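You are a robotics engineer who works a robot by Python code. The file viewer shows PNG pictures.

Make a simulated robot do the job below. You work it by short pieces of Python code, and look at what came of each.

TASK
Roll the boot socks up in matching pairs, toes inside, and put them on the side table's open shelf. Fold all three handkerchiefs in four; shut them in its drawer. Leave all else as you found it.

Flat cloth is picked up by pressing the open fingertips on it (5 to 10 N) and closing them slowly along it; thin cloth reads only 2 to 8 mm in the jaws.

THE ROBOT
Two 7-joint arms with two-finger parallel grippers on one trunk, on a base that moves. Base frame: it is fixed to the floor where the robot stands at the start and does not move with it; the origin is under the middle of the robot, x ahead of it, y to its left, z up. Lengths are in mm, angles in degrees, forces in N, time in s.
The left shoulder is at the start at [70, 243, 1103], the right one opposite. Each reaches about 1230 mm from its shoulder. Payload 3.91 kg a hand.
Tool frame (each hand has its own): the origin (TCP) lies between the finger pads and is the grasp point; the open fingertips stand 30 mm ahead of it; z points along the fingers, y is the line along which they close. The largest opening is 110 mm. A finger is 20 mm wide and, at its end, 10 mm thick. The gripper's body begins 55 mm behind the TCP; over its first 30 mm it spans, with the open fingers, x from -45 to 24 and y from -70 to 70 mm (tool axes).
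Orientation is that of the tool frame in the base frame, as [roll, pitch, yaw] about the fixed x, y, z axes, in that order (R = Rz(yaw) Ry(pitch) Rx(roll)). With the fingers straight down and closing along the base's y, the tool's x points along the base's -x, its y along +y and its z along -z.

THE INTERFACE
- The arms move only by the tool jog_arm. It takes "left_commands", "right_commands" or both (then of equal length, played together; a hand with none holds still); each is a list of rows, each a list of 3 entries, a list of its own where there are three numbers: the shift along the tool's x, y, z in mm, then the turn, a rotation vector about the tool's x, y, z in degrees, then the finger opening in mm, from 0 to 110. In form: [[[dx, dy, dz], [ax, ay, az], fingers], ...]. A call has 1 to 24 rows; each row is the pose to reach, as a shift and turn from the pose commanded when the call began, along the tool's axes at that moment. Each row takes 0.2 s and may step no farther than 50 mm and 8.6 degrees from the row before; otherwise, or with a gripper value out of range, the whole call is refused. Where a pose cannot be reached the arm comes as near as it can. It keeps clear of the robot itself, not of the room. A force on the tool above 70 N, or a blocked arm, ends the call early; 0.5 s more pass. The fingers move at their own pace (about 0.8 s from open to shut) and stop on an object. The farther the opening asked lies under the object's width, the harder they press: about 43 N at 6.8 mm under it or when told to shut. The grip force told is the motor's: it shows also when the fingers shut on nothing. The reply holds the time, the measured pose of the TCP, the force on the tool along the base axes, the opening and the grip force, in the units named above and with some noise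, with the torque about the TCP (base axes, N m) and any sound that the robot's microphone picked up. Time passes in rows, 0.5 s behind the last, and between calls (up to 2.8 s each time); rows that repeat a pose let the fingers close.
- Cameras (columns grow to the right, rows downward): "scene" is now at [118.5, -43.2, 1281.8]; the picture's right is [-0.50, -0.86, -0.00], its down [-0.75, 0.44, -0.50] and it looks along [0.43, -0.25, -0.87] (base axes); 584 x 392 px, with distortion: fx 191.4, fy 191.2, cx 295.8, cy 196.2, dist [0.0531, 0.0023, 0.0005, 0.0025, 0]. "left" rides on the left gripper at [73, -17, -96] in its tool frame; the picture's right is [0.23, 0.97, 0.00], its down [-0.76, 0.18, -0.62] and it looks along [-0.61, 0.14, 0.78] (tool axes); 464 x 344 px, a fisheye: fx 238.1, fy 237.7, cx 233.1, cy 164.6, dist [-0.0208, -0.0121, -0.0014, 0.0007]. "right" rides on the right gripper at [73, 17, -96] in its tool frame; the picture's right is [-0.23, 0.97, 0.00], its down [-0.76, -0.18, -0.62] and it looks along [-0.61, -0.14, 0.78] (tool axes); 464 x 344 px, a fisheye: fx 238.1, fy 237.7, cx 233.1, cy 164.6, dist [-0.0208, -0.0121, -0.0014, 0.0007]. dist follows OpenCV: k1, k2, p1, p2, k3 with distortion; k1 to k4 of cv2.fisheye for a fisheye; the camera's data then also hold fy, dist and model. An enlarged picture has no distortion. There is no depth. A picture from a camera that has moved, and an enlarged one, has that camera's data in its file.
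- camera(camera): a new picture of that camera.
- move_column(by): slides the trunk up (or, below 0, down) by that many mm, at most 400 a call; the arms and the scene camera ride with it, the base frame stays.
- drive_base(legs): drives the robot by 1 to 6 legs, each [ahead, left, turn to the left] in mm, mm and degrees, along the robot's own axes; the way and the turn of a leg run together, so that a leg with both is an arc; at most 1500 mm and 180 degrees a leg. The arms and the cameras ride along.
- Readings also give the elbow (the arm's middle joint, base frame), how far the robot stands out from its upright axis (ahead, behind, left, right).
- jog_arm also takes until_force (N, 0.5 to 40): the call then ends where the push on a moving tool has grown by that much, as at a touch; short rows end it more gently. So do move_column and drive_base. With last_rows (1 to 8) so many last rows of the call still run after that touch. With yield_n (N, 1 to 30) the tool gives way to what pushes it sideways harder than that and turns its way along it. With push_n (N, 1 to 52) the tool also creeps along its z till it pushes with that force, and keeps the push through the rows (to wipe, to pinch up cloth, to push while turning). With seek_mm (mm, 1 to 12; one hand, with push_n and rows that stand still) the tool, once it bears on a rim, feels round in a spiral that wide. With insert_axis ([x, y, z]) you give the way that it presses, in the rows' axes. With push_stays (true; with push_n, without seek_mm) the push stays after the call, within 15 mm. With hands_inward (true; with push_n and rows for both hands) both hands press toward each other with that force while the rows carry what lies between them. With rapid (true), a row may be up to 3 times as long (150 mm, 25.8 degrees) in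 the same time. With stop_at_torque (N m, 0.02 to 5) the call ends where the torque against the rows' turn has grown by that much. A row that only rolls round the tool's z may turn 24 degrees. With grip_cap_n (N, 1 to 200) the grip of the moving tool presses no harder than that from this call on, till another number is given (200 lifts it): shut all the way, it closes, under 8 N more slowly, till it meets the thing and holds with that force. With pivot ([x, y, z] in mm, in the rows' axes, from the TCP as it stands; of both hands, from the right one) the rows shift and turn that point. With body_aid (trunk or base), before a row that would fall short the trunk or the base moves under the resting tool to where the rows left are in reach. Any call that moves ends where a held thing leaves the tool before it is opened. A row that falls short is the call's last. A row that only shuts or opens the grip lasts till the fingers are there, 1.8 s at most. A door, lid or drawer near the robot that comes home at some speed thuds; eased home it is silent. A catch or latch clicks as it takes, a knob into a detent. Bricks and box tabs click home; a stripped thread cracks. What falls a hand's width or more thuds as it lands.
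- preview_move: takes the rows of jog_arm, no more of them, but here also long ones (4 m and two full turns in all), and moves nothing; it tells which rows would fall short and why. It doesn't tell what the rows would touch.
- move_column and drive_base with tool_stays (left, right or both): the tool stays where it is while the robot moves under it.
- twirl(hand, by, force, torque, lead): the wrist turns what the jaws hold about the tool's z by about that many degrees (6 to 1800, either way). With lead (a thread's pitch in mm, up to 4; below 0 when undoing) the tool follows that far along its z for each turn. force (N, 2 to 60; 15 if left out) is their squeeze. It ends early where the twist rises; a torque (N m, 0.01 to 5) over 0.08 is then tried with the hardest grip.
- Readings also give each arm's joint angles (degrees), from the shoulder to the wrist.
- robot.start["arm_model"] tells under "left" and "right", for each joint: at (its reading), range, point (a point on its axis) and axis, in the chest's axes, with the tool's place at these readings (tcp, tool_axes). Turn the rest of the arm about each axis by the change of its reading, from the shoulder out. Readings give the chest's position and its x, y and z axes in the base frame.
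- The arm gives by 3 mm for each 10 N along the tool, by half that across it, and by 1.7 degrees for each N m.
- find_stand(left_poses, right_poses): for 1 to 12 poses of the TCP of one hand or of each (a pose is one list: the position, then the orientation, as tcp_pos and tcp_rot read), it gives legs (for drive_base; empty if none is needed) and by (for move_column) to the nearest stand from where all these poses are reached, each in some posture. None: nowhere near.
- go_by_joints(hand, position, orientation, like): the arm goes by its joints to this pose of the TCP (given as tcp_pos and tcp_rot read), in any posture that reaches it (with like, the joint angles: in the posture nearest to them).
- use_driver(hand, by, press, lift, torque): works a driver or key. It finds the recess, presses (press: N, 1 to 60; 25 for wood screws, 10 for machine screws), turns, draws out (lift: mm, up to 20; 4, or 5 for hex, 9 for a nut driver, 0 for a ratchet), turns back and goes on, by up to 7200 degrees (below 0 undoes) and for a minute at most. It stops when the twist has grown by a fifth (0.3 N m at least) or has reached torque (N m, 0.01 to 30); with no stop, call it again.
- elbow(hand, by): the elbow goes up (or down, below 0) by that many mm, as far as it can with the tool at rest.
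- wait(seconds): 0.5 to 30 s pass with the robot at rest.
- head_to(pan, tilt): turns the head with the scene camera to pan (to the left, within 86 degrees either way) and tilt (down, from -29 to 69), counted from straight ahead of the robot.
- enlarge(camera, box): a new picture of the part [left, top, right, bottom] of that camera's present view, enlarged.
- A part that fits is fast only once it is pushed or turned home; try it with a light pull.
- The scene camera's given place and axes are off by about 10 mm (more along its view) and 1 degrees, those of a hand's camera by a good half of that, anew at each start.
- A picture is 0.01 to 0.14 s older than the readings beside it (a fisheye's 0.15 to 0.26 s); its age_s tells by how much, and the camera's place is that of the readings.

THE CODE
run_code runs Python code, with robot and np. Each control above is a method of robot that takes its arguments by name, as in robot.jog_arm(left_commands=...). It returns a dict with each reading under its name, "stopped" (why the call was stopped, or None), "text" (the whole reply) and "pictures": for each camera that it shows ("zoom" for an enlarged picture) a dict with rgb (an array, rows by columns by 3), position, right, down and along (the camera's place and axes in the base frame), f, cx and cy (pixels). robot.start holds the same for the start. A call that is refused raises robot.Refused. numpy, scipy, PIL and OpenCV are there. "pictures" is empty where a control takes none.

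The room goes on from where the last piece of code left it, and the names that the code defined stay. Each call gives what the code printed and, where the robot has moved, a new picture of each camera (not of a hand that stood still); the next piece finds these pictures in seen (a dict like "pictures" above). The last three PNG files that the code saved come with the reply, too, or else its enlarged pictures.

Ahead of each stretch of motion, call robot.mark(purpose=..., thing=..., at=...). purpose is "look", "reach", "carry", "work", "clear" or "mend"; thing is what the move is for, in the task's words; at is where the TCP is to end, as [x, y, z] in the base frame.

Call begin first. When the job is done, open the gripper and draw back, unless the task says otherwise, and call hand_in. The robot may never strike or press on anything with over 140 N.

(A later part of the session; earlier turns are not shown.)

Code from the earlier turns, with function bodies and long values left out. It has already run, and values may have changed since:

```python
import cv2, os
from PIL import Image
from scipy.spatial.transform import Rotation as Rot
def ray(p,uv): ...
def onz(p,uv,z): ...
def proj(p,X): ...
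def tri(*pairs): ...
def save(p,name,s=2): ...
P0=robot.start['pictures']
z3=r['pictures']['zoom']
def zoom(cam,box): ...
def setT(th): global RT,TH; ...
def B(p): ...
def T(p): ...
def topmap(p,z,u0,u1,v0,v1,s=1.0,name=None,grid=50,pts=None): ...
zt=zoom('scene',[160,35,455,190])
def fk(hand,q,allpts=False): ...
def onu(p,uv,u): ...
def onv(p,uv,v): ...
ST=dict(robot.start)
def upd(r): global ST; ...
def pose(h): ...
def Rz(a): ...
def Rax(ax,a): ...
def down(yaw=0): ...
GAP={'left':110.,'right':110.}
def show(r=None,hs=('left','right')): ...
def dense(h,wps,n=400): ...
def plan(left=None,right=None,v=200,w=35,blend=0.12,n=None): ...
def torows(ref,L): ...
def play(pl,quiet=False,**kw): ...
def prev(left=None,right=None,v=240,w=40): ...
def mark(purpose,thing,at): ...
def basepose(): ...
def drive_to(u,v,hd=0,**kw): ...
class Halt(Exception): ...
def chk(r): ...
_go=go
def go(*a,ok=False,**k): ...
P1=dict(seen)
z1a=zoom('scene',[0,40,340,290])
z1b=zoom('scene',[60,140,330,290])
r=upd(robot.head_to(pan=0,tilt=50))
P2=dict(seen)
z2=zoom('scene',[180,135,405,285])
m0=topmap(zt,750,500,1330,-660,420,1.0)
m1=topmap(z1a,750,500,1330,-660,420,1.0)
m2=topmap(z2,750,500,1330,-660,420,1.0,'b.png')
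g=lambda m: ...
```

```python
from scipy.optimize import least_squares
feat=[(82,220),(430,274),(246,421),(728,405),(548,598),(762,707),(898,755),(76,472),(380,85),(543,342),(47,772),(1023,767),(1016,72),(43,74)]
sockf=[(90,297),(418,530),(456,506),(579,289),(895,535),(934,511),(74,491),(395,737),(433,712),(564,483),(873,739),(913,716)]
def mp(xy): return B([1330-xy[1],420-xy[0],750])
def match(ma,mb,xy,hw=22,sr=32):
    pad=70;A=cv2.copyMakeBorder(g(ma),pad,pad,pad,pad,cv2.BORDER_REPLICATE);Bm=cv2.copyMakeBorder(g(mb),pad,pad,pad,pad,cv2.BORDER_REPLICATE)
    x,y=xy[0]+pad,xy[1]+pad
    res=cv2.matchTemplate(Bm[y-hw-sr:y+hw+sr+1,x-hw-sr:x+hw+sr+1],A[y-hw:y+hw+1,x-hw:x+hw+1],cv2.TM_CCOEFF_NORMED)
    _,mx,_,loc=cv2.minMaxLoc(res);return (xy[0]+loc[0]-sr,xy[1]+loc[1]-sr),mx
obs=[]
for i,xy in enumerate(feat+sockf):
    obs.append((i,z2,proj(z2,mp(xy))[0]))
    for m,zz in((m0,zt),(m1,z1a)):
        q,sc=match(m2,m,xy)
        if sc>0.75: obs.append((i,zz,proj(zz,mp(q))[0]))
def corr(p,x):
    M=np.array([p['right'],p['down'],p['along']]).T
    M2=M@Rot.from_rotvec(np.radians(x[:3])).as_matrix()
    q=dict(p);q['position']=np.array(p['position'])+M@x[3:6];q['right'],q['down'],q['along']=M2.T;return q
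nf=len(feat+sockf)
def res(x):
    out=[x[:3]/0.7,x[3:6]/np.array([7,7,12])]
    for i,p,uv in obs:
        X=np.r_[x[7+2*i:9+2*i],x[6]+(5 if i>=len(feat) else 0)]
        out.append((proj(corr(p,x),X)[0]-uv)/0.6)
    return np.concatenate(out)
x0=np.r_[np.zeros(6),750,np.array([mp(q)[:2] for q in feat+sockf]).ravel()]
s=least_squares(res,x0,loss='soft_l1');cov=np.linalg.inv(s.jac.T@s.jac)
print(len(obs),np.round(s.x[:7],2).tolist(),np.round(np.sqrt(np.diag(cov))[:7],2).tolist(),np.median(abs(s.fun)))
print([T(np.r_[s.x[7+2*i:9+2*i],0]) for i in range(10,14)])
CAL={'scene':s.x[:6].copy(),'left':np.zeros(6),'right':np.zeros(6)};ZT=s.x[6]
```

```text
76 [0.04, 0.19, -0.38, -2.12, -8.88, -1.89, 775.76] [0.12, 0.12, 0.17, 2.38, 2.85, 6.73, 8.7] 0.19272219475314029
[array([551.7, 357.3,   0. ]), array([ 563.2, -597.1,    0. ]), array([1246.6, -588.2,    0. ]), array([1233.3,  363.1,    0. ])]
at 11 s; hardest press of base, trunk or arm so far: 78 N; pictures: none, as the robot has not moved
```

```python
def C(p,cam='scene'): return corr(p,CAL[cam])
def TT(*pairs):
    X,e=tri(*pairs);return T(X),e
print('basket',TT((C(P0['scene']),(149,79)),(C(P2['scene']),(192,172))),TT((C(P0['scene']),(151,150)),(C(P2['scene']),(185,228))))
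print('drawer front top right',TT((C(z1b),(548,84)),(C(z2),(495,311)),(P2['right'],(241,153))))
print('drawer front top left',TT((C(z1b),(93,298)),(C(z2),(86,314)),(P2['left'],(402,166))))
print('table corner',TT((C(z2),(23,284)),(P2['left'],(456,221)),(C(z1a),(23,344))))
topmap(C(z2),ZT+5,500,1330,-660,420,1.0,'a.png')
```

```text
basket (array([935.2, 434.4, 866.7]), [0.6, 0.6]) (array([580.3, 350.1, 865.3]), [8.1, 8.1])
drawer front top right (array([ 602.7, -569.8,  534.2]), [1.8, 4.4, 6.2])
drawer front top left (array([586.3, 325.2, 545.8]), [6.0, 5.1, 10.9])
table corner (array([550.5, 355.5, 772.1]), [1.2, 7.5, 6.6])
at 11 s; hardest press of base, trunk or arm so far: 78 N; pictures: a.png
```

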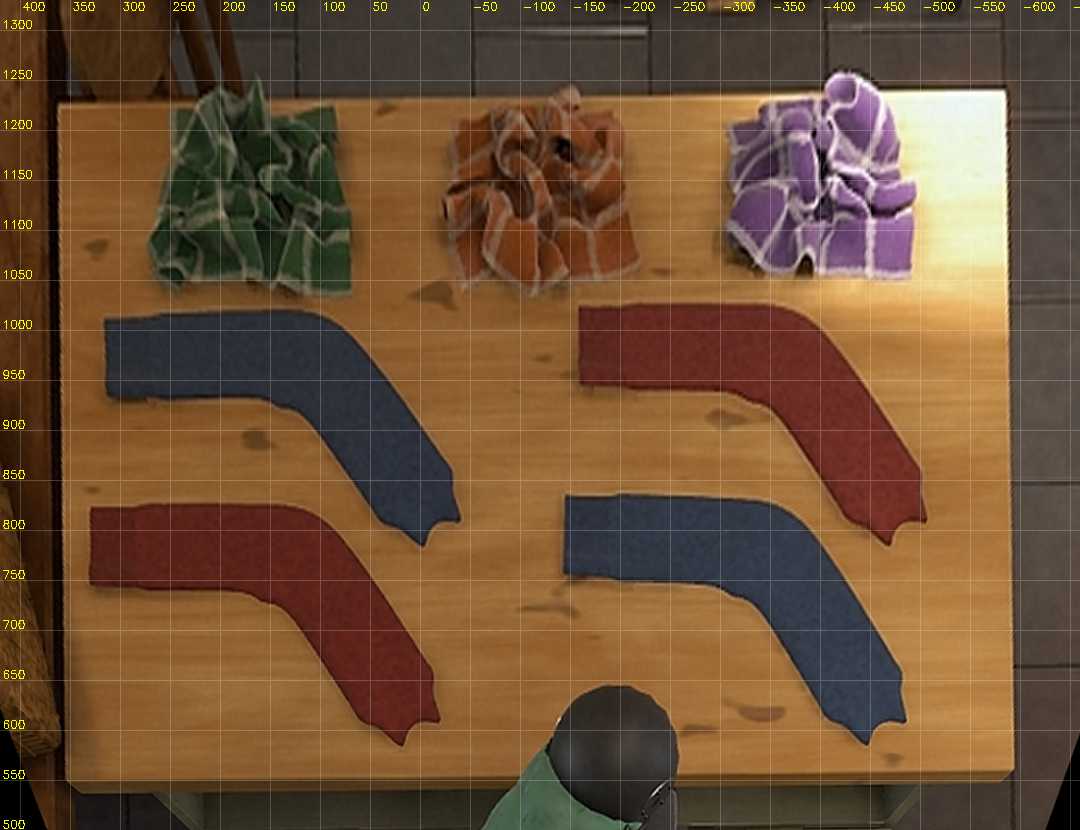

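```python
mark('reach','blue boot sock',[973,265,840])
r=drive_to(100,-141,0);chk(r)
L=[([640,-60,900],down(0),80),([900,200,890],down(0),50),([973,265,845],down(0),50)]
R_=[([600,-400,905],down(-15),80),([790,-70,890],down(-52),50),([842,10,845],down(-55),50)]
prev(L,R_)
```

```text
base (array([  98.3, -139.3]), np.float64(-0.7999999999999972))
every row is in reach
at 13 s; hardest press of base, trunk or arm so far: 78 N; pictures: scene, right, left
```

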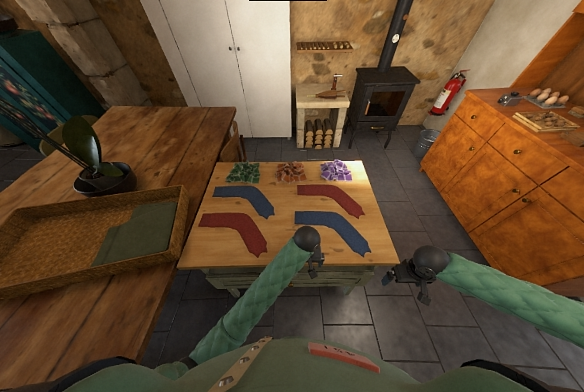

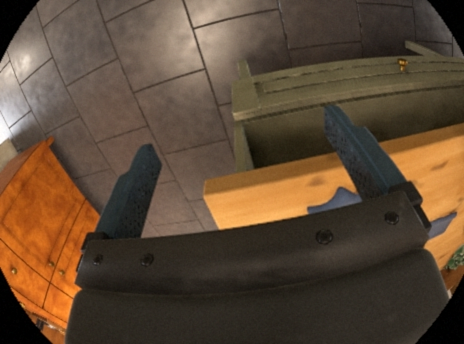

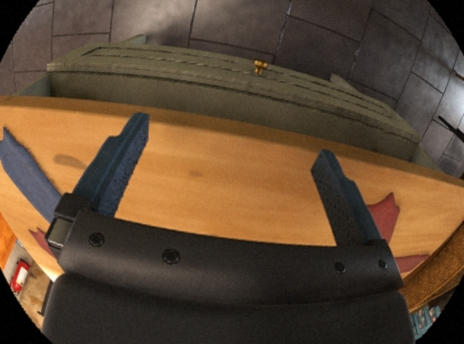

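```python
P3=dict(seen);z3b=zoom('scene',[170,145,410,305])
r=go(L,R_,v=220)
```

```text
>> left joints allow a turn about the tool's z of: [200.0, -200.0] | right joints allow a turn about the tool's z of: [80.0, -300.0] | hardest press of base, trunk or arm so far: 78 N | stops so far: 2
left t 17.7 p [973.  265.4 845.2] z [-0.0, -0.0, -1.0] y [0.0, 1.0, -0.0] F [0.  0.2 0. ] gap 49.0 gf 0.1 q [39, 36, -40, 72, 49, -89, 19] elb [ 482.  397. 1073.]
right t 17.7 p [841.9  11.1 845.9] z [0.0, -0.0, -1.0] y [0.82, 0.58, -0.0] F [0.1 0.1 0.3] gap 49.0 gf 0.0 q [36, 1, -52, 79, 29, -100, 106] elb [ 505. -367.  983.]
at 18 s; hardest press of base, trunk or arm so far: 78 N; pictures: scene, right, left, 027_zoom.png
```

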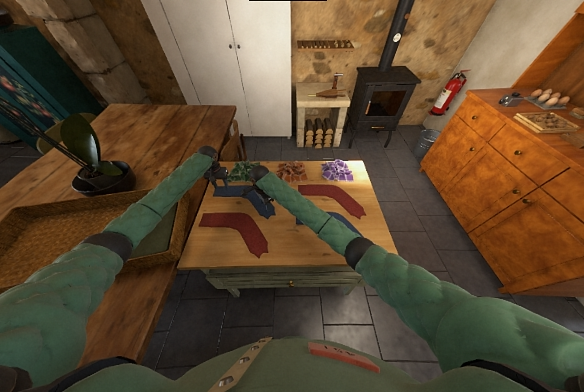

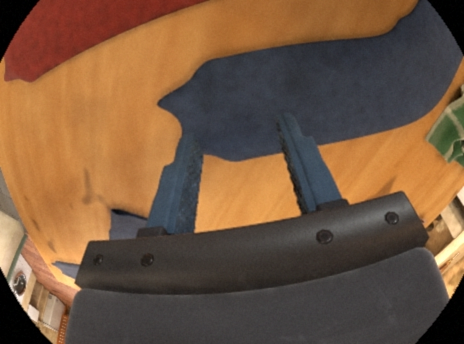

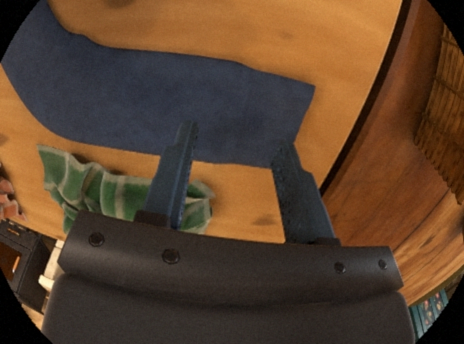

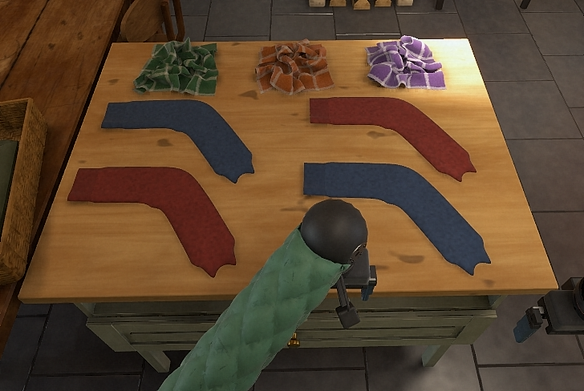

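```python
P4=dict(seen)
def tips(h):
    p,R=pose(h);g_=ST[h+'_finger_gap']/2+5
    return [p+R@[0,g_,30],p+R@[0,-g_,30]]
a=topmap(P4['left'],ZT+5,850,1100,100,400,2,'a.png',pts=tips('left'))
b=topmap(P4['right'],ZT+5,720,980,-110,190,2,'b.png',pts=tips('right'))
z4=zoom('scene',[190,140,300,220]);save(z4,'c.png',2)
```

```text
at 18 s; hardest press of base, trunk or arm so far: 78 N; pictures: a.png, b.png, c.png
```

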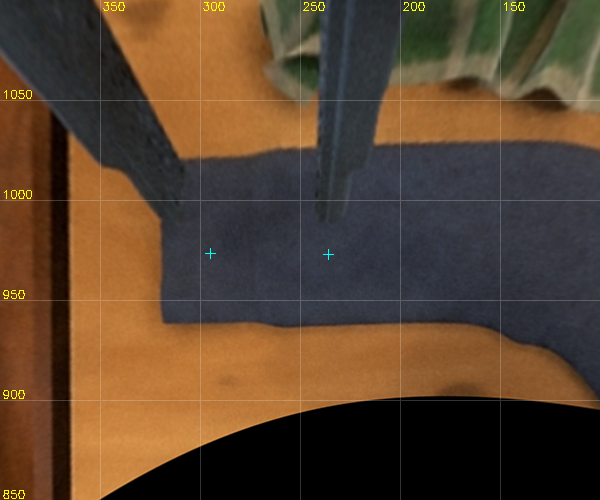

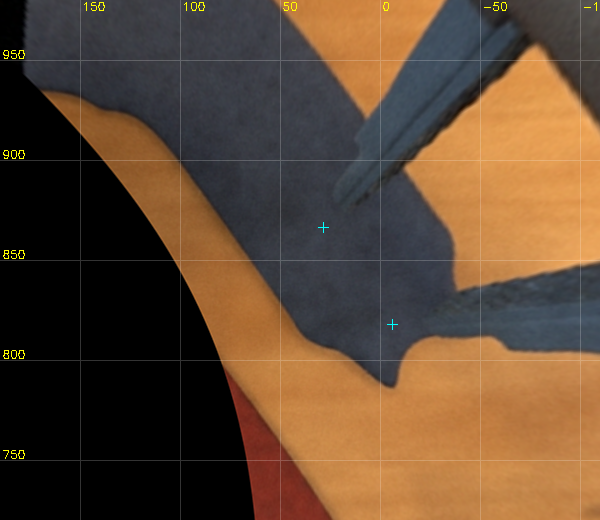

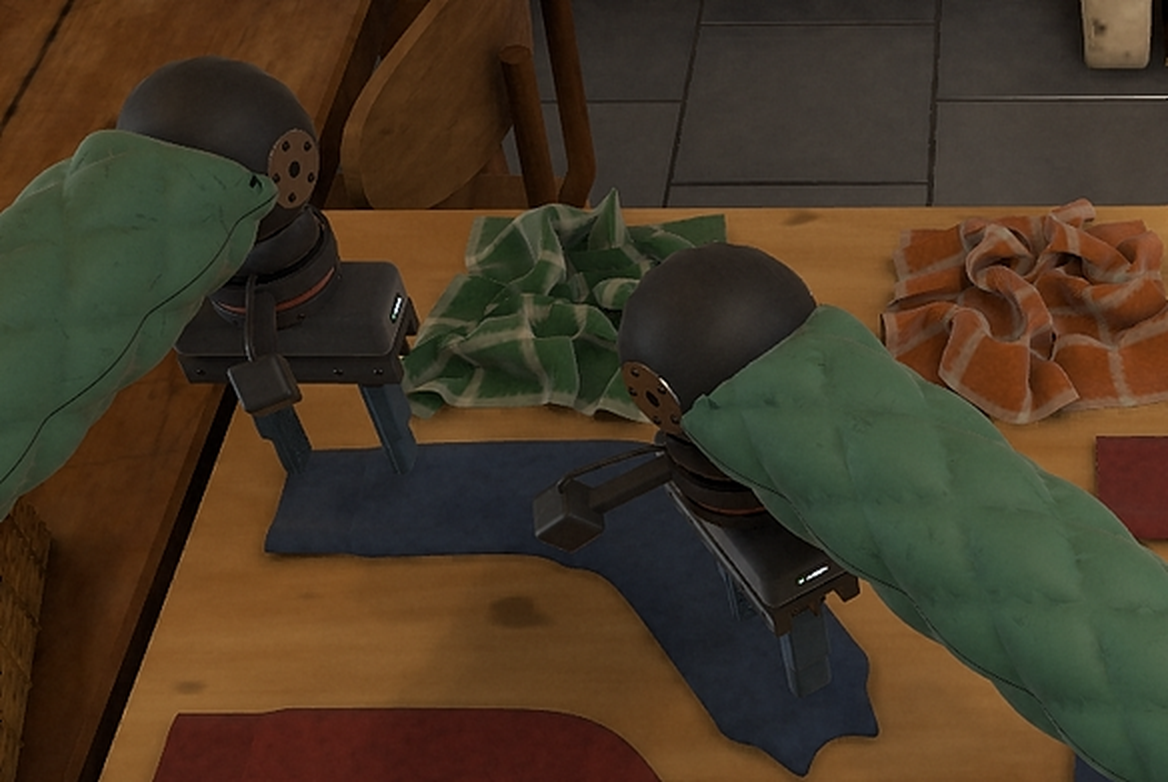

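```python
mark('reach','blue boot sock',[979,266,810])
r=go([([979,266,830],),([979,266,800],)],[([850,13,830],),([850,13,800],)],v=25,until_force=3,ok=True)
```

```text
STOPPED: stopped in row 10 (right hand): the force on the tool changed by as much as was asked; the commanded pose now lies on the row's line, as far along as the tool got
  >> left joints allow a turn about the tool's z of: [190.0, -210.0] | right joints allow a turn about the tool's z of: [80.0, -300.0] | hardest press of base, trunk or arm so far: 78 N | stops so far: 2 | stopped in row 10 (right hand): the force on the tool changed by as much as was asked; the commanded pose now lies on the row's line, as far along as the tool got
left t 20.3 p [979.  265.6 812.7] z [-0.0, -0.0, -1.0] y [0.0, 1.0, -0.0] F [-0.7  0.4  2.6] gap 49.0 gf 0.0 q [39, 34, -40, 68, 48, -86, 17] elb [ 487.  383. 1066.]
right t 20.3 p [850.   12.2 812.6] z [0.0, -0.01, -1.0] y [0.82, 0.58, -0.0] F [-0.5 -0.   1.7] gap 49.0 gf 0.0 q [36, 0, -52, 74, 28, -97, 104] elb [ 503. -358.  981.]
at 20 s; hardest press of base, trunk or arm so far: 78 N; pictures: scene, right, left
```

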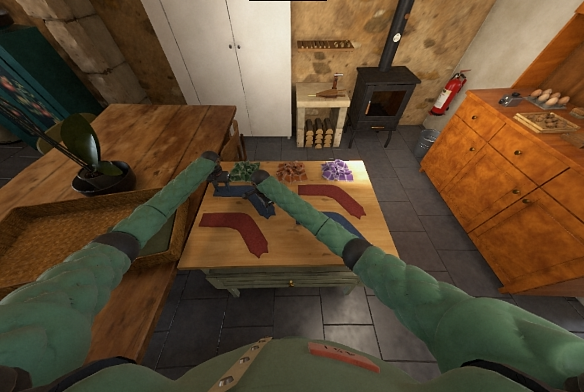

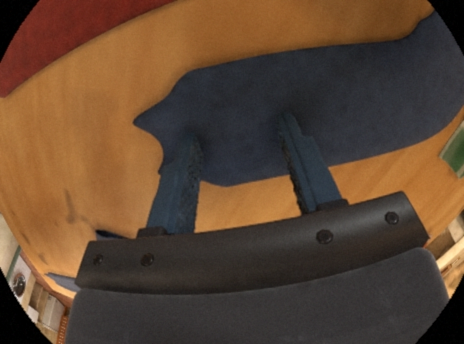

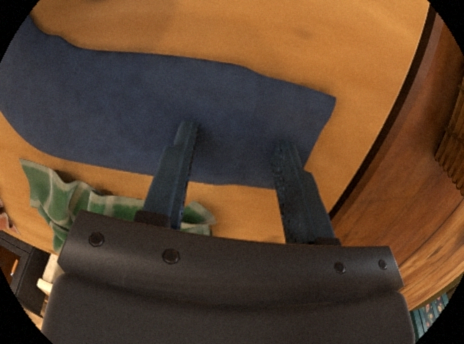

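```python
def pinch(hs,push=7,n=7,shift=None,**kw):
    a={}
    for h in hs:
        g0=GAP[h];gs=[g0]+list(np.linspace(g0,0,n+1)[1:])+[0]
        sh=(shift or {}).get(h,0)   # tool-y shift at full closure
        a[h+'_commands']=[[[0,round(sh*(1-x/g0),2),0],[0,0,0],round(float(x),1)] for x in gs];GAP[h]=0
    r=upd(robot.jog_arm(push_n=push,**a,**kw));show(r,hs);chk(r);return r
def show(r=None,hs=('left','right')):
    if r is not None and r.get('stopped'): print('STOPPED:',r['stopped'])
    if r is not None:
        known=('t:','left_','right_','trunk travel','robot x','stands out','chest ','head pan','hardest press of base, trunk or arm so far: 78','stops so far','left joints allow','right joints allow','stopped')
        ex=[l for l in r['text'].split('\n') if not l.startswith(known) and 'pictures' not in l]
        if ex: print('  >>',' | '.join(ex))
    for h in hs:
        p,R=pose(h)
        print(h,'t',ST['t'],'p',p,'z',np.round(R[:,2],2).tolist(),'y',np.round(R[:,1],2).tolist(),'F',T(ST[h+'_force']),'gap',ST[h+'_finger_gap'],'gf',ST[h+'_gripper_force'],'q',np.round(ST[h+'_joint angles']).astype(int).tolist(),'elb',T(ST[h+'_elbow']).round())
r=pinch(('left','right'))
z4=zoom('scene',[190,150,300,230])
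```

```text
left t 27.4 p [979.5 265.4 812.3] z [-0.0, -0.0, -1.0] y [0.0, 1.0, -0.0] F [-1.4 -1.5  7.1] gap 6.4 gf 4.6 q [40, 34, -40, 67, 48, -86, 17] elb [ 488.  382. 1066.]
right t 27.4 p [850.6  12.8 812.2] z [0.0, -0.0, -1.0] y [0.82, 0.58, 0.0] F [-0.4  0.4  6.8] gap 2.9 gf 43.0 q [36, 0, -52, 74, 28, -96, 104] elb [ 502. -356.  982.]
at 27 s; hardest press of base, trunk or arm so far: 78 N; pictures: scene, right, left, 034_zoom.png
```

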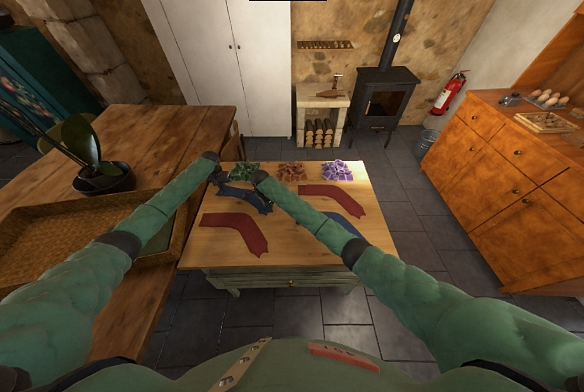

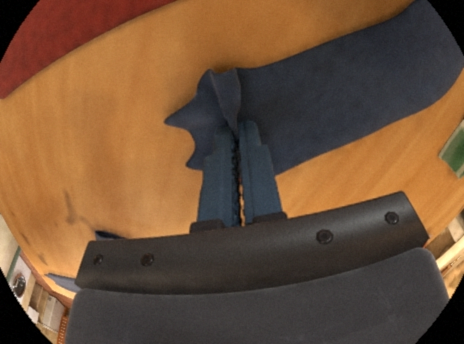

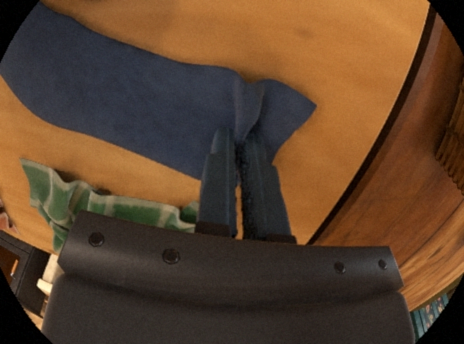

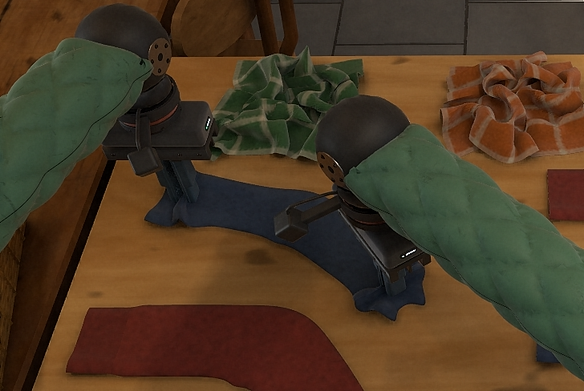

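```python
ZT=780.0
# add 4th scene view and hand views
m3=topmap(z3b,750,500,1330,-660,420,1.0)
for i,xy in enumerate(feat+sockf):
    q,sc=match(m2,m3,xy)
    if sc>0.85: obs.append((i,z3b,proj(z3b,mp(q))[0]))
OB=[(i,p,uv,'scene') for i,p,uv in obs]
n0=len(feat)
OB+=[(n0+1,P4['right'],(158,103),'right'),(n0+9+1,P3['left'],(4,127),'left'),(5,P3['left'],(68,160),'left'),(n0+8,P3['left'],(399,207),'left'),(n0+7,P3['left'],(394,191),'left'),
     (11,P3['right'],(205,181),'right'),(n0+10,P3['right'],(338,188),'right'),(n0+11,P3['right'],(308,207),'right')]
for i,p,uv,c in OB[-8:]:
    X=np.r_[s.x[7+2*i:9+2*i],ZT];print(i,c,uv,proj(p,X))
save(P3['left'],'a.png',2);save(P3['right'],'b.png',2)
```

```text
15 right (158, 103) [[157.9 100.3]]
24 left (4, 127) [[  4.6 121.2]]
5 left (68, 160) [[ 69.3 157.7]]
22 left (399, 207) [[358.  198.7]]
21 left (394, 191) [[390.  187.2]]
11 right (205, 181) [[199.6 195.4]]
24 right (338, 188) [[337.6 185.4]]
25 right (308, 207) [[304.7 205.8]]
at 27 s; hardest press of base, trunk or arm so far: 78 N; pictures: a.png, b.png
```

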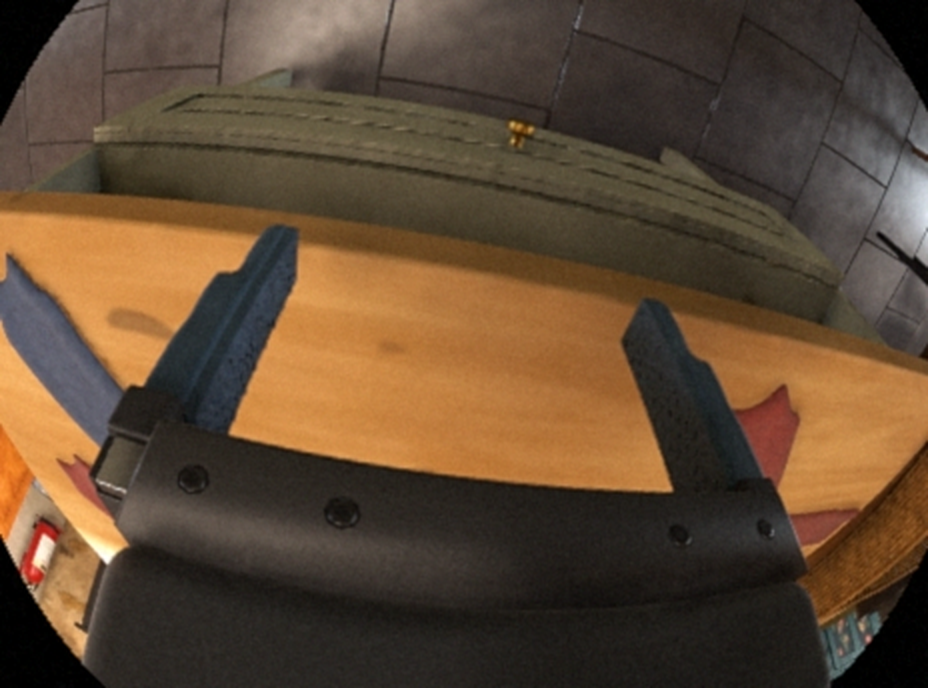

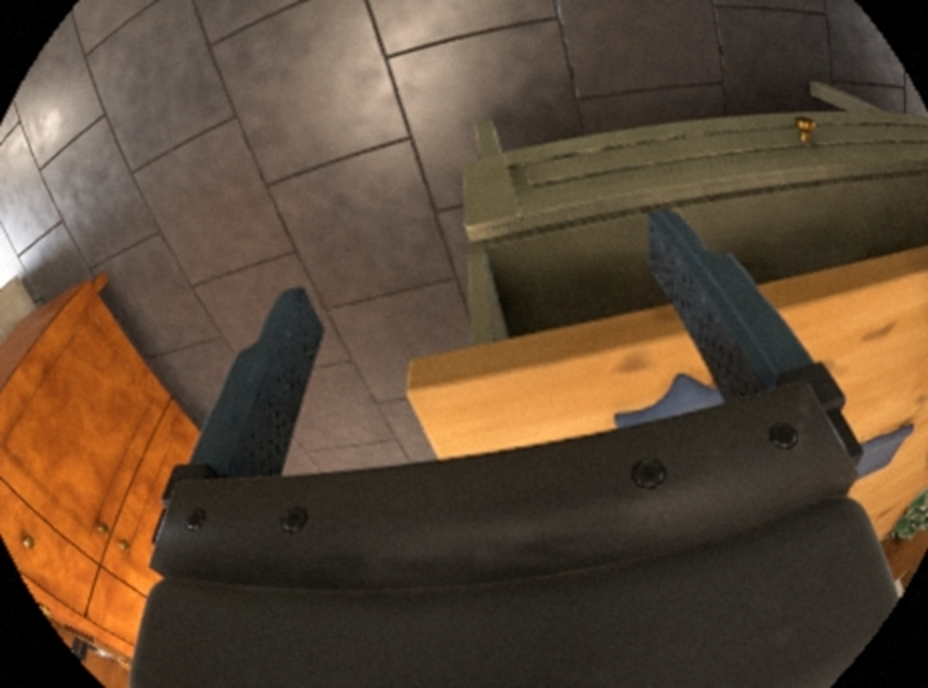

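```python
OB=[(i,p,uv,'scene') for i,p,uv in obs]
OB+=[(n0+1,P4['right'],(158,103),'right'),(n0+10,P3['left'],(4,127),'left'),(5,P3['left'],(69,160),'left'),(n0+7,P3['left'],(392,192),'left'),
     (11,P3['right'],(203,197),'right'),(n0+10,P3['right'],(340,187),'right'),(n0+11,P3['right'],(307,208),'right'),(6,P3['right'],(317,181),'right'),(n0,P4['left'],(292,168),'left')][:8]
def res2(x):
    cs={'scene':x[:6],'left':x[6:12],'right':x[12:18]}
    out=[x[:3]/0.7,x[3:6]/np.array([7,7,12]),x[6:9]/0.4,x[9:12]/3,x[12:15]/0.4,x[15:18]/3]
    for i,p,uv,c in OB:
        X=np.r_[x[18+2*i:20+2*i],ZT+(2 if i>=n0 else 0)]
        out.append((proj(corr(p,cs[c]),X)[0]-uv)/(0.6 if c=='scene' else 1.5))
    return np.concatenate(out)
s2=least_squares(res2,np.r_[s.x[:6],np.zeros(12),s.x[7:]],loss='soft_l1')
print(np.round(s2.x[:18].reshape(3,6),2).tolist());print(s2.fun[-16:]*1.5)
CAL={'scene':s2.x[:6].copy(),'left':s2.x[6:12].copy(),'right':s2.x[12:18].copy()}
FP=[T(np.r_[s2.x[18+2*i:20+2*i],ZT]) for i in range(nf)]
for i in range(10,nf): print(i,FP[i])
topmap(C(z3b),ZT+3,530,1270,-620,380,1.1,'a.png')
```

```text
[[0.11, 0.13, -0.4, -2.06, -8.77, -3.81], [0.16, -0.08, 0.08, 0.4, -3.16, 0.84], [0.04, -0.11, 0.42, -0.45, -1.35, 0.46]]
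[ 0.5 -0.5 -0.7 -1.1  0.8  0.4 -0.4 -0.3 -0.6 -1.  -0.5  0.6 -0.2  0.2
  0.4  0.5]
10 [550.2 356.7 780. ]
11 [ 562.  -594.7  780. ]
12 [1244.2 -585.9  780. ]
13 [1230.5  363.8  780. ]
14 [1011.7  317.   780. ]
15 [787.1  -2.5 780. ]
16 [810.9 -39.3 780. ]
17 [1024.2 -158.2  780. ]
18 [ 787.  -467.6  780. ]
19 [ 810.6 -506.1  780. ]
20 [822.9 331.6 780. ]
21 [585.5  19.1 780. ]
22 [610.1 -18.1 780. ]
23 [ 835. -144.  780.]
24 [ 587.3 -446.8  780. ]
25 [ 610.1 -485.7  780. ]
at 27 s; hardest press of base, trunk or arm so far: 78 N; pictures: a.png
```

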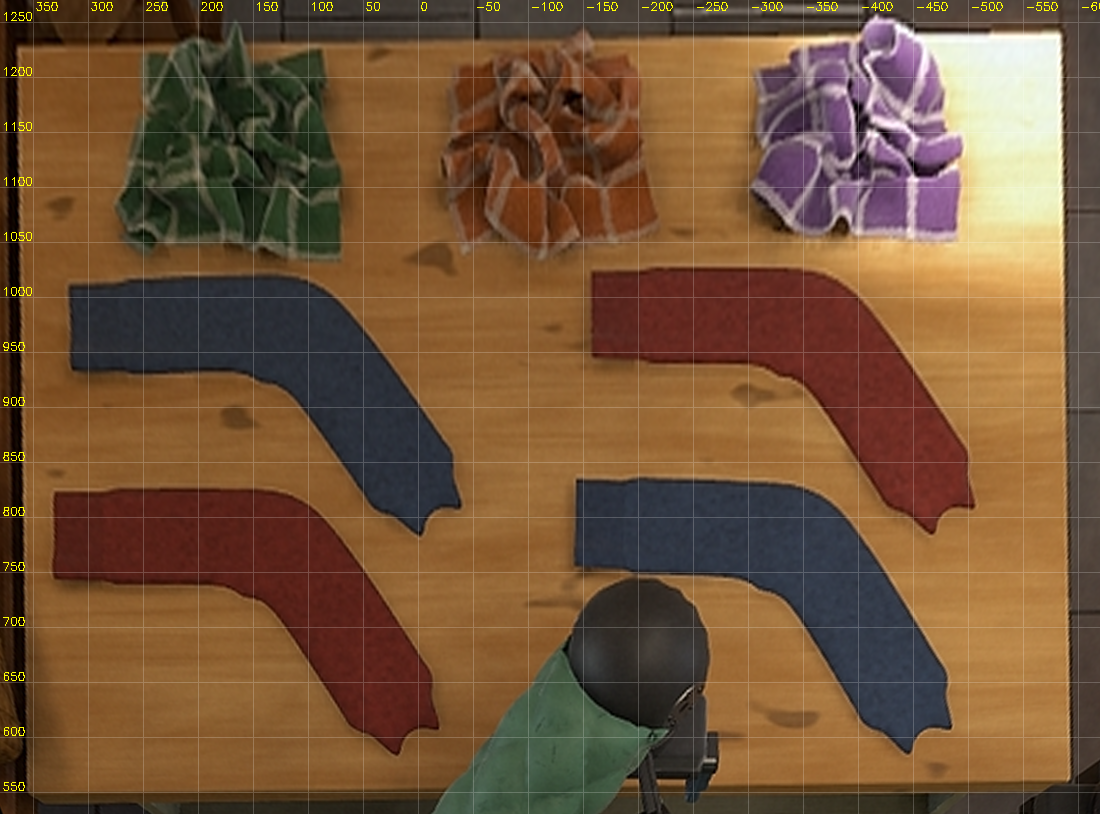

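```python
def rigid(A,Bq):
    A=np.array(A)[:,:2];Bq=np.array(Bq)[:,:2];ca,cb=A.mean(0),Bq.mean(0);H=(A-ca).T@(Bq-cb)
    a=np.arctan2(H[0,1]-H[1,0],H[0,0]+H[1,1]);M=Rz(np.degrees(a))[:2,:2]
    return np.degrees(a),(lambda p:M@(np.array(p)[:2]-ca)+cb)
ang,f=rigid([FP[14],FP[15],FP[16]],[FP[23],FP[24],FP[25]])
ml=np.array([979.5,241]);mr=np.array([871,27.]);tl,tr=f(ml),f(mr);print(ang,tl,tr)
mark('carry','blue boot sock',np.r_[tl,820])
off=np.array([25,-15])
r=go([(np.r_[ml+[0,8],860],),(np.r_[ml+[-25,-50],905],),(np.r_[tl+off,900],down(ang))],
     [(np.r_[mr+[-6,-4],860],),(np.r_[mr+[-25,-50],905],),(np.r_[tr+off,900],down(-55+ang))],v=170)
z4=zoom('scene',[270,170,390,270])
```

```text
-4.05432330652267 [ 797.3 -217.7] [ 674.  -423.5]
left t 32.4 p [ 820.9 -232.4  896. ] z [0.0, 0.01, -1.0] y [0.06, 1.0, 0.01] F [ 0.1  0.1 -0.3] gap 3.1 gf 43.4 q [38, 10, -53, 90, 36, -105, 52] elb [517. 160. 992.]
right t 32.4 p [ 695.8 -437.8  896.9] z [-0.0, 0.0, -1.0] y [0.86, 0.51, -0.0] F [-0.1  0.4  0. ] gap 2.9 gf 42.8 q [16, 44, -33, 116, 46, -100, 101] elb [ 301. -747. 1028.]
at 32 s; hardest press of base, trunk or arm so far: 78 N; pictures: scene, right, left, 037_zoom.png
```

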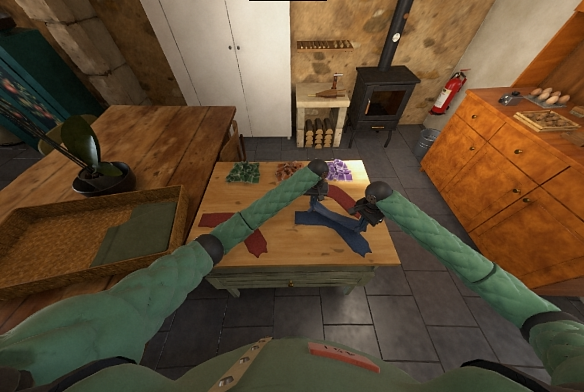

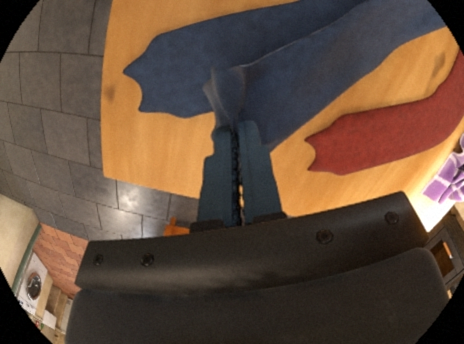

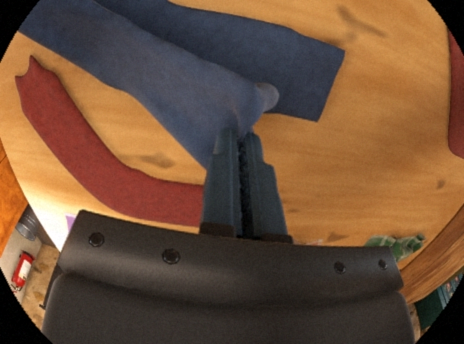

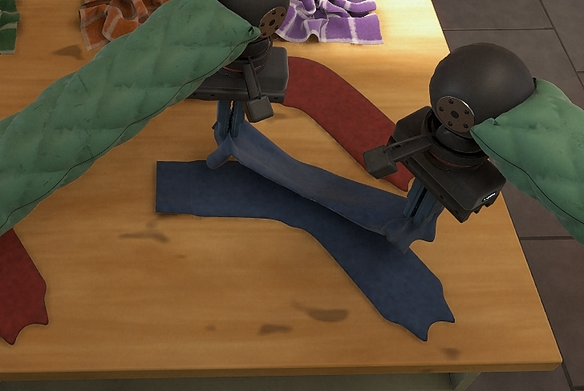

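```python
za=zoom('scene',[295,190,375,250]);save(za,'a.png',2)
zb=zoom('left',[60,0,360,220]);zc=zoom('right',[110,0,410,220]);save(zb,'b.png',1.5);save(zc,'c.png',1.5)
```

```text
at 33 s; hardest press of base, trunk or arm so far: 78 N; pictures: a.png, b.png, c.png
```

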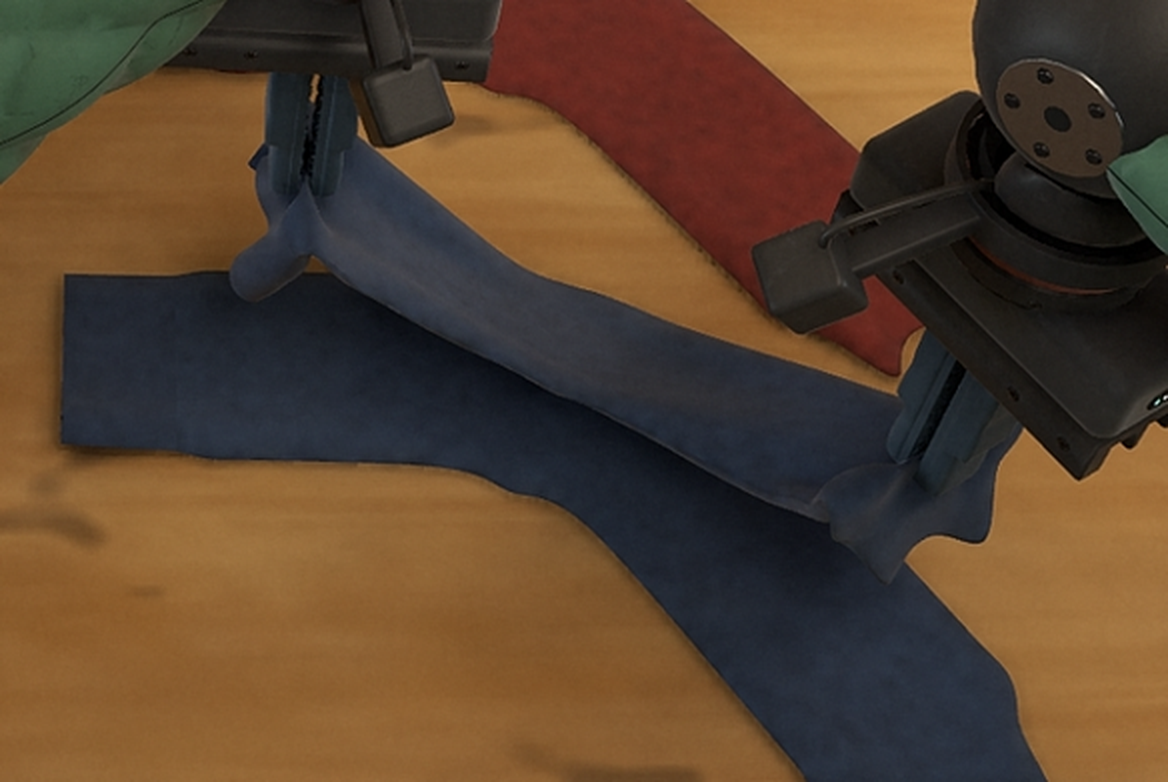

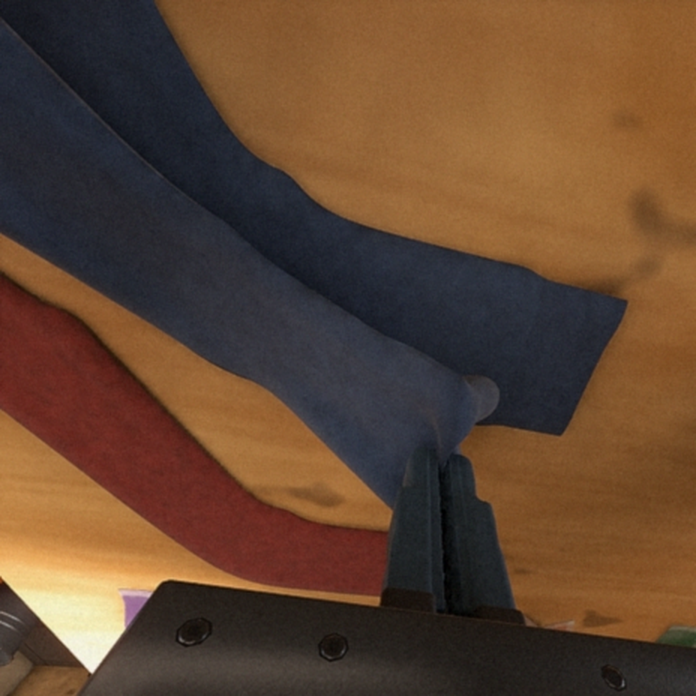

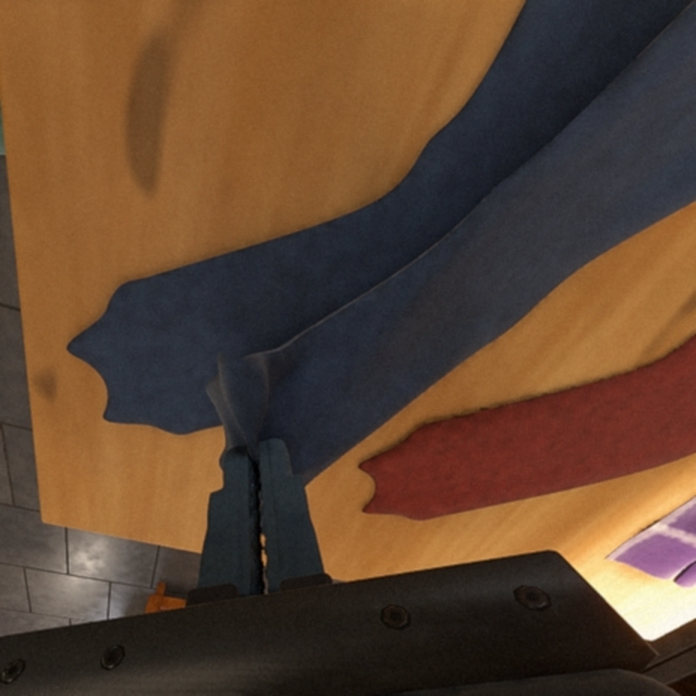

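```python
print(TT((C(za),(272,140)),(C(zb,'left'),(265/1.5,383/1.5)),(C(zc,'right'),(560/1.5,285/1.5))))
print(TT((C(za),(285,199)),(C(zb,'left'),(250/1.5,255/1.5)),(C(zc,'right'),(485/1.5,198/1.5))))
```

```text
(array([ 840.4, -338.3,  768.4]), [1.8, 3.1, 2.4])
(array([ 766.7, -329.1,  794.5]), [7.6, 5.1, 2.9])
at 33 s; hardest press of base, trunk or arm so far: 78 N; pictures: none, as the robot has not moved
```

```python
mark('carry','blue boot sock',np.r_[tl,822])
o2=np.array([-22,10]);dF=np.array([0.856,0.517])
r=go([(np.r_[tl+o2,893],),(np.r_[tl+[-6,8],850],),(np.r_[tl+[0,3],822],)],
     [(np.r_[tr+o2,893],),(np.r_[tr+[-10,2],850],),(np.r_[tr-3*dF,822],)],v=90)
za=zoom('scene',[285,190,385,270])
```

```text
left t 34.9 p [ 798.  -214.9  821.6] z [0.0, 0.01, -1.0] y [0.06, 1.0, 0.01] F [-0.  -0.2  0.3] gap 3.1 gf 43.3 q [34, 12, -55, 88, 33, -99, 51] elb [484. 179. 970.]
right t 34.9 p [ 672.  -425.   822.5] z [-0.0, 0.0, -1.0] y [0.86, 0.51, -0.0] F [-0.1  0.4  0.4] gap 2.9 gf 43.3 q [12, 43, -36, 113, 41, -94, 101] elb [ 275. -737. 1010.]
at 35 s; hardest press of base, trunk or arm so far: 78 N; pictures: scene, right, left, 043_zoom.png
```

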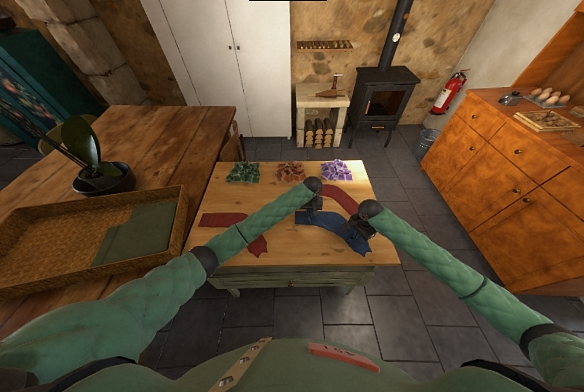

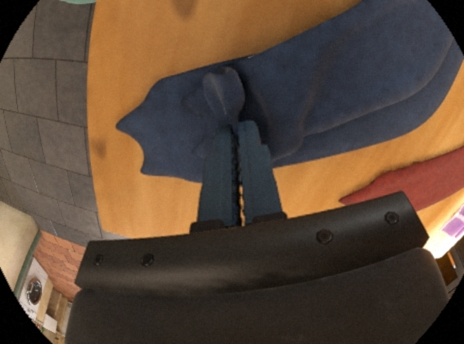

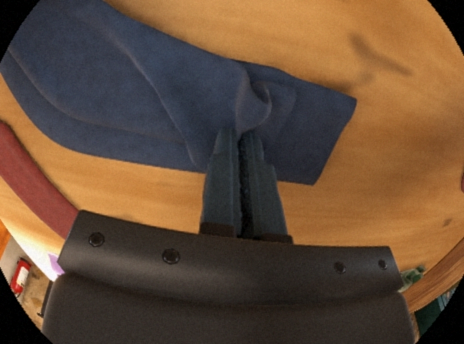

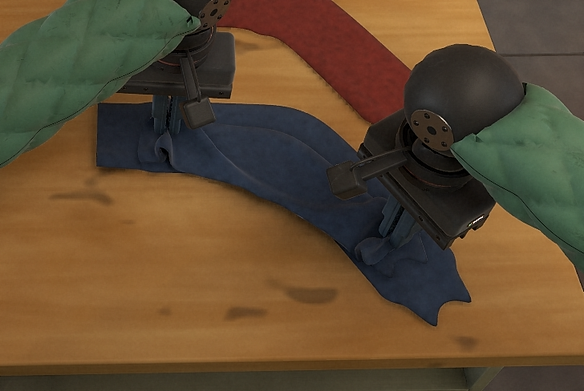

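```python
za=zoom('scene',[290,200,340,235]);save(za,'a.png',1.5)
zb=zoom('scene',[330,220,380,262]);save(zb,'b.png',1.5)
zc=zoom('right',[110,20,350,200]);save(zc,'c.png',1.5)
```

```text
at 35 s; hardest press of base, trunk or arm so far: 78 N; pictures: a.png, b.png, c.png
```

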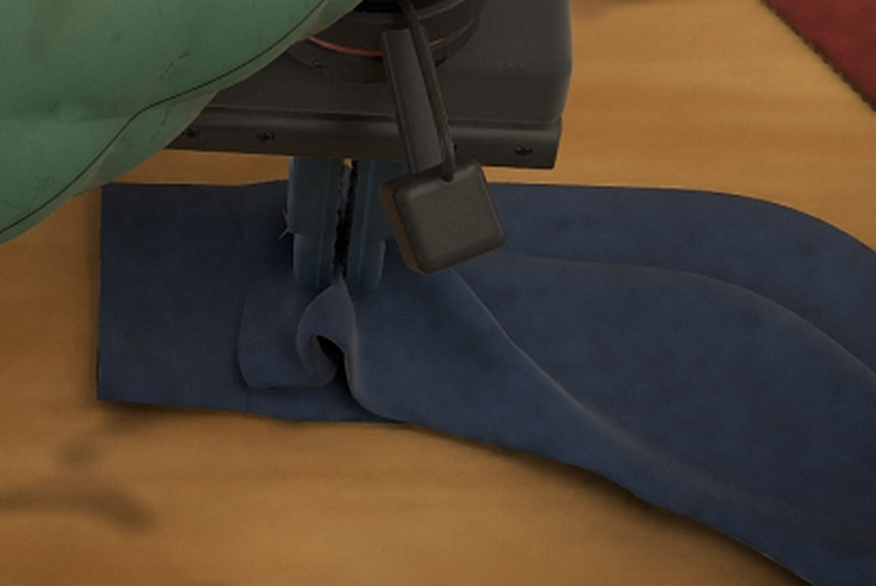

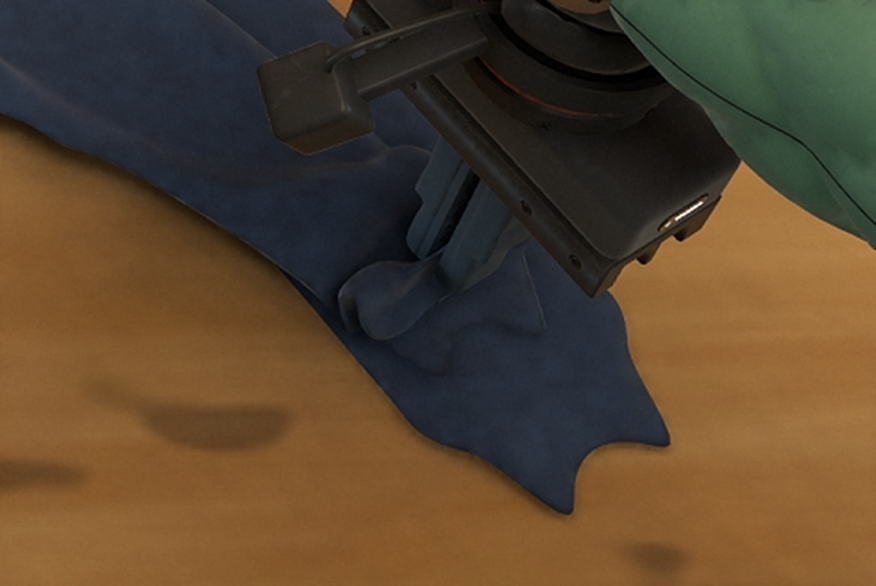

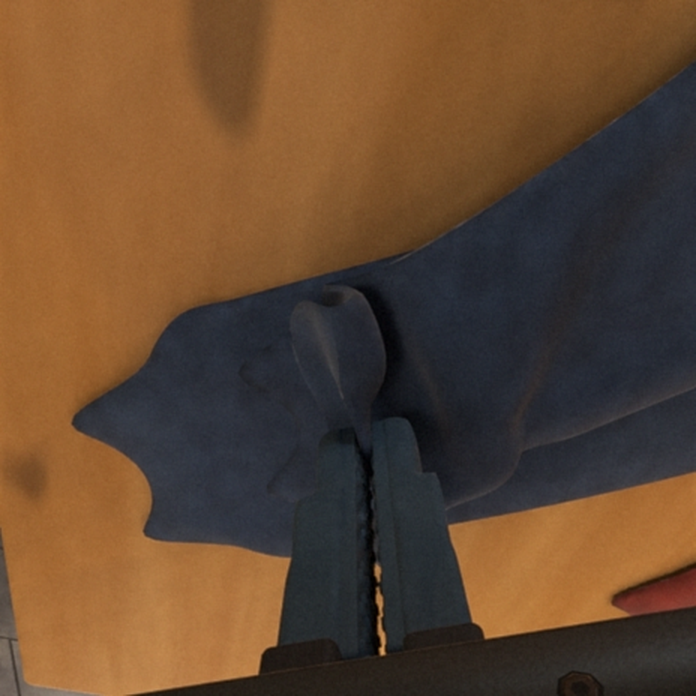

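```python
def unpinch(shift,gap=52,push=2.5,n=6):
    a={}
    for h,sh in shift.items():
        a[h+'_commands']=[[[0,0,0],[0,0,0],0]]+[[[0,round(sh*x/gap,2),0],[0,0,0],round(float(x),1)] for x in np.linspace(0,gap,n+1)[1:]+0];GAP[h]=gap
    r=upd(robot.jog_arm(push_n=push,**a));show(r,tuple(shift));chk(r);return r
mark('clear','blue boot sock',[798,-190,816])
r=unpinch({'left':27,'right':-27})
za=zoom('scene',[285,190,385,270])
```

```text
left t 36.7 p [ 799.9 -187.4  818.4] z [0.0, 0.0, -1.0] y [0.07, 1.0, 0.0] F [-0.4 -0.3 -0.1] gap 52.5 gf 0.3 q [33, 14, -54, 90, 34, -98, 49] elb [478. 202. 970.]
right t 36.7 p [ 648.2 -439.1  819.8] z [-0.01, 0.0, -1.0] y [0.86, 0.51, -0.0] F [0.1 0.5 0.4] gap 51.9 gf 0.6 q [9, 46, -36, 116, 42, -93, 101] elb [ 254. -753. 1020.]
at 37 s; hardest press of base, trunk or arm so far: 78 N; pictures: scene, right, left, 049_zoom.png
```

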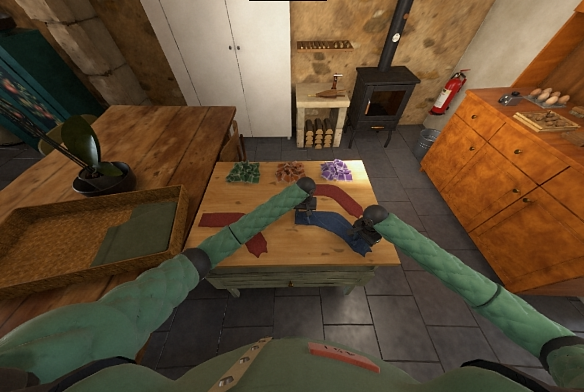

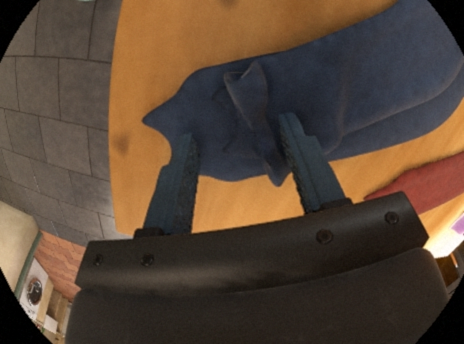

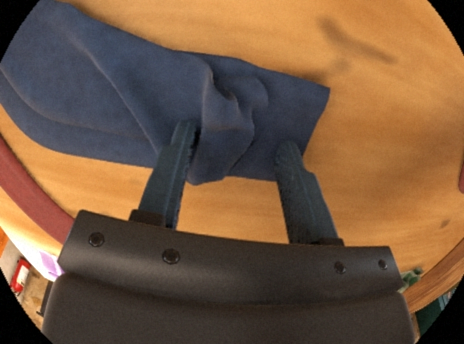

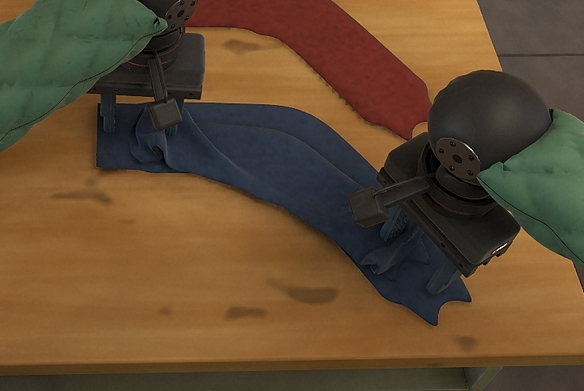

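```python
zc=zoom('right',[110,20,350,220])
def bright(n,gm=0.6):
    im=np.array(Image.open(n)).astype(float)/255;Image.fromarray((im**gm*255).astype('uint8')).save(n)
topmap(C(zc,'right'),ZT+6,570,740,-520,-350,5,'a.png',grid=10,pts=tips('right'));bright('a.png')
zb=zoom('scene',[330,220,380,262]);save(zb,'b.png',1.5);bright('b.png')
```

```text
at 37 s; hardest press of base, trunk or arm so far: 78 N; pictures: a.png, b.png
```

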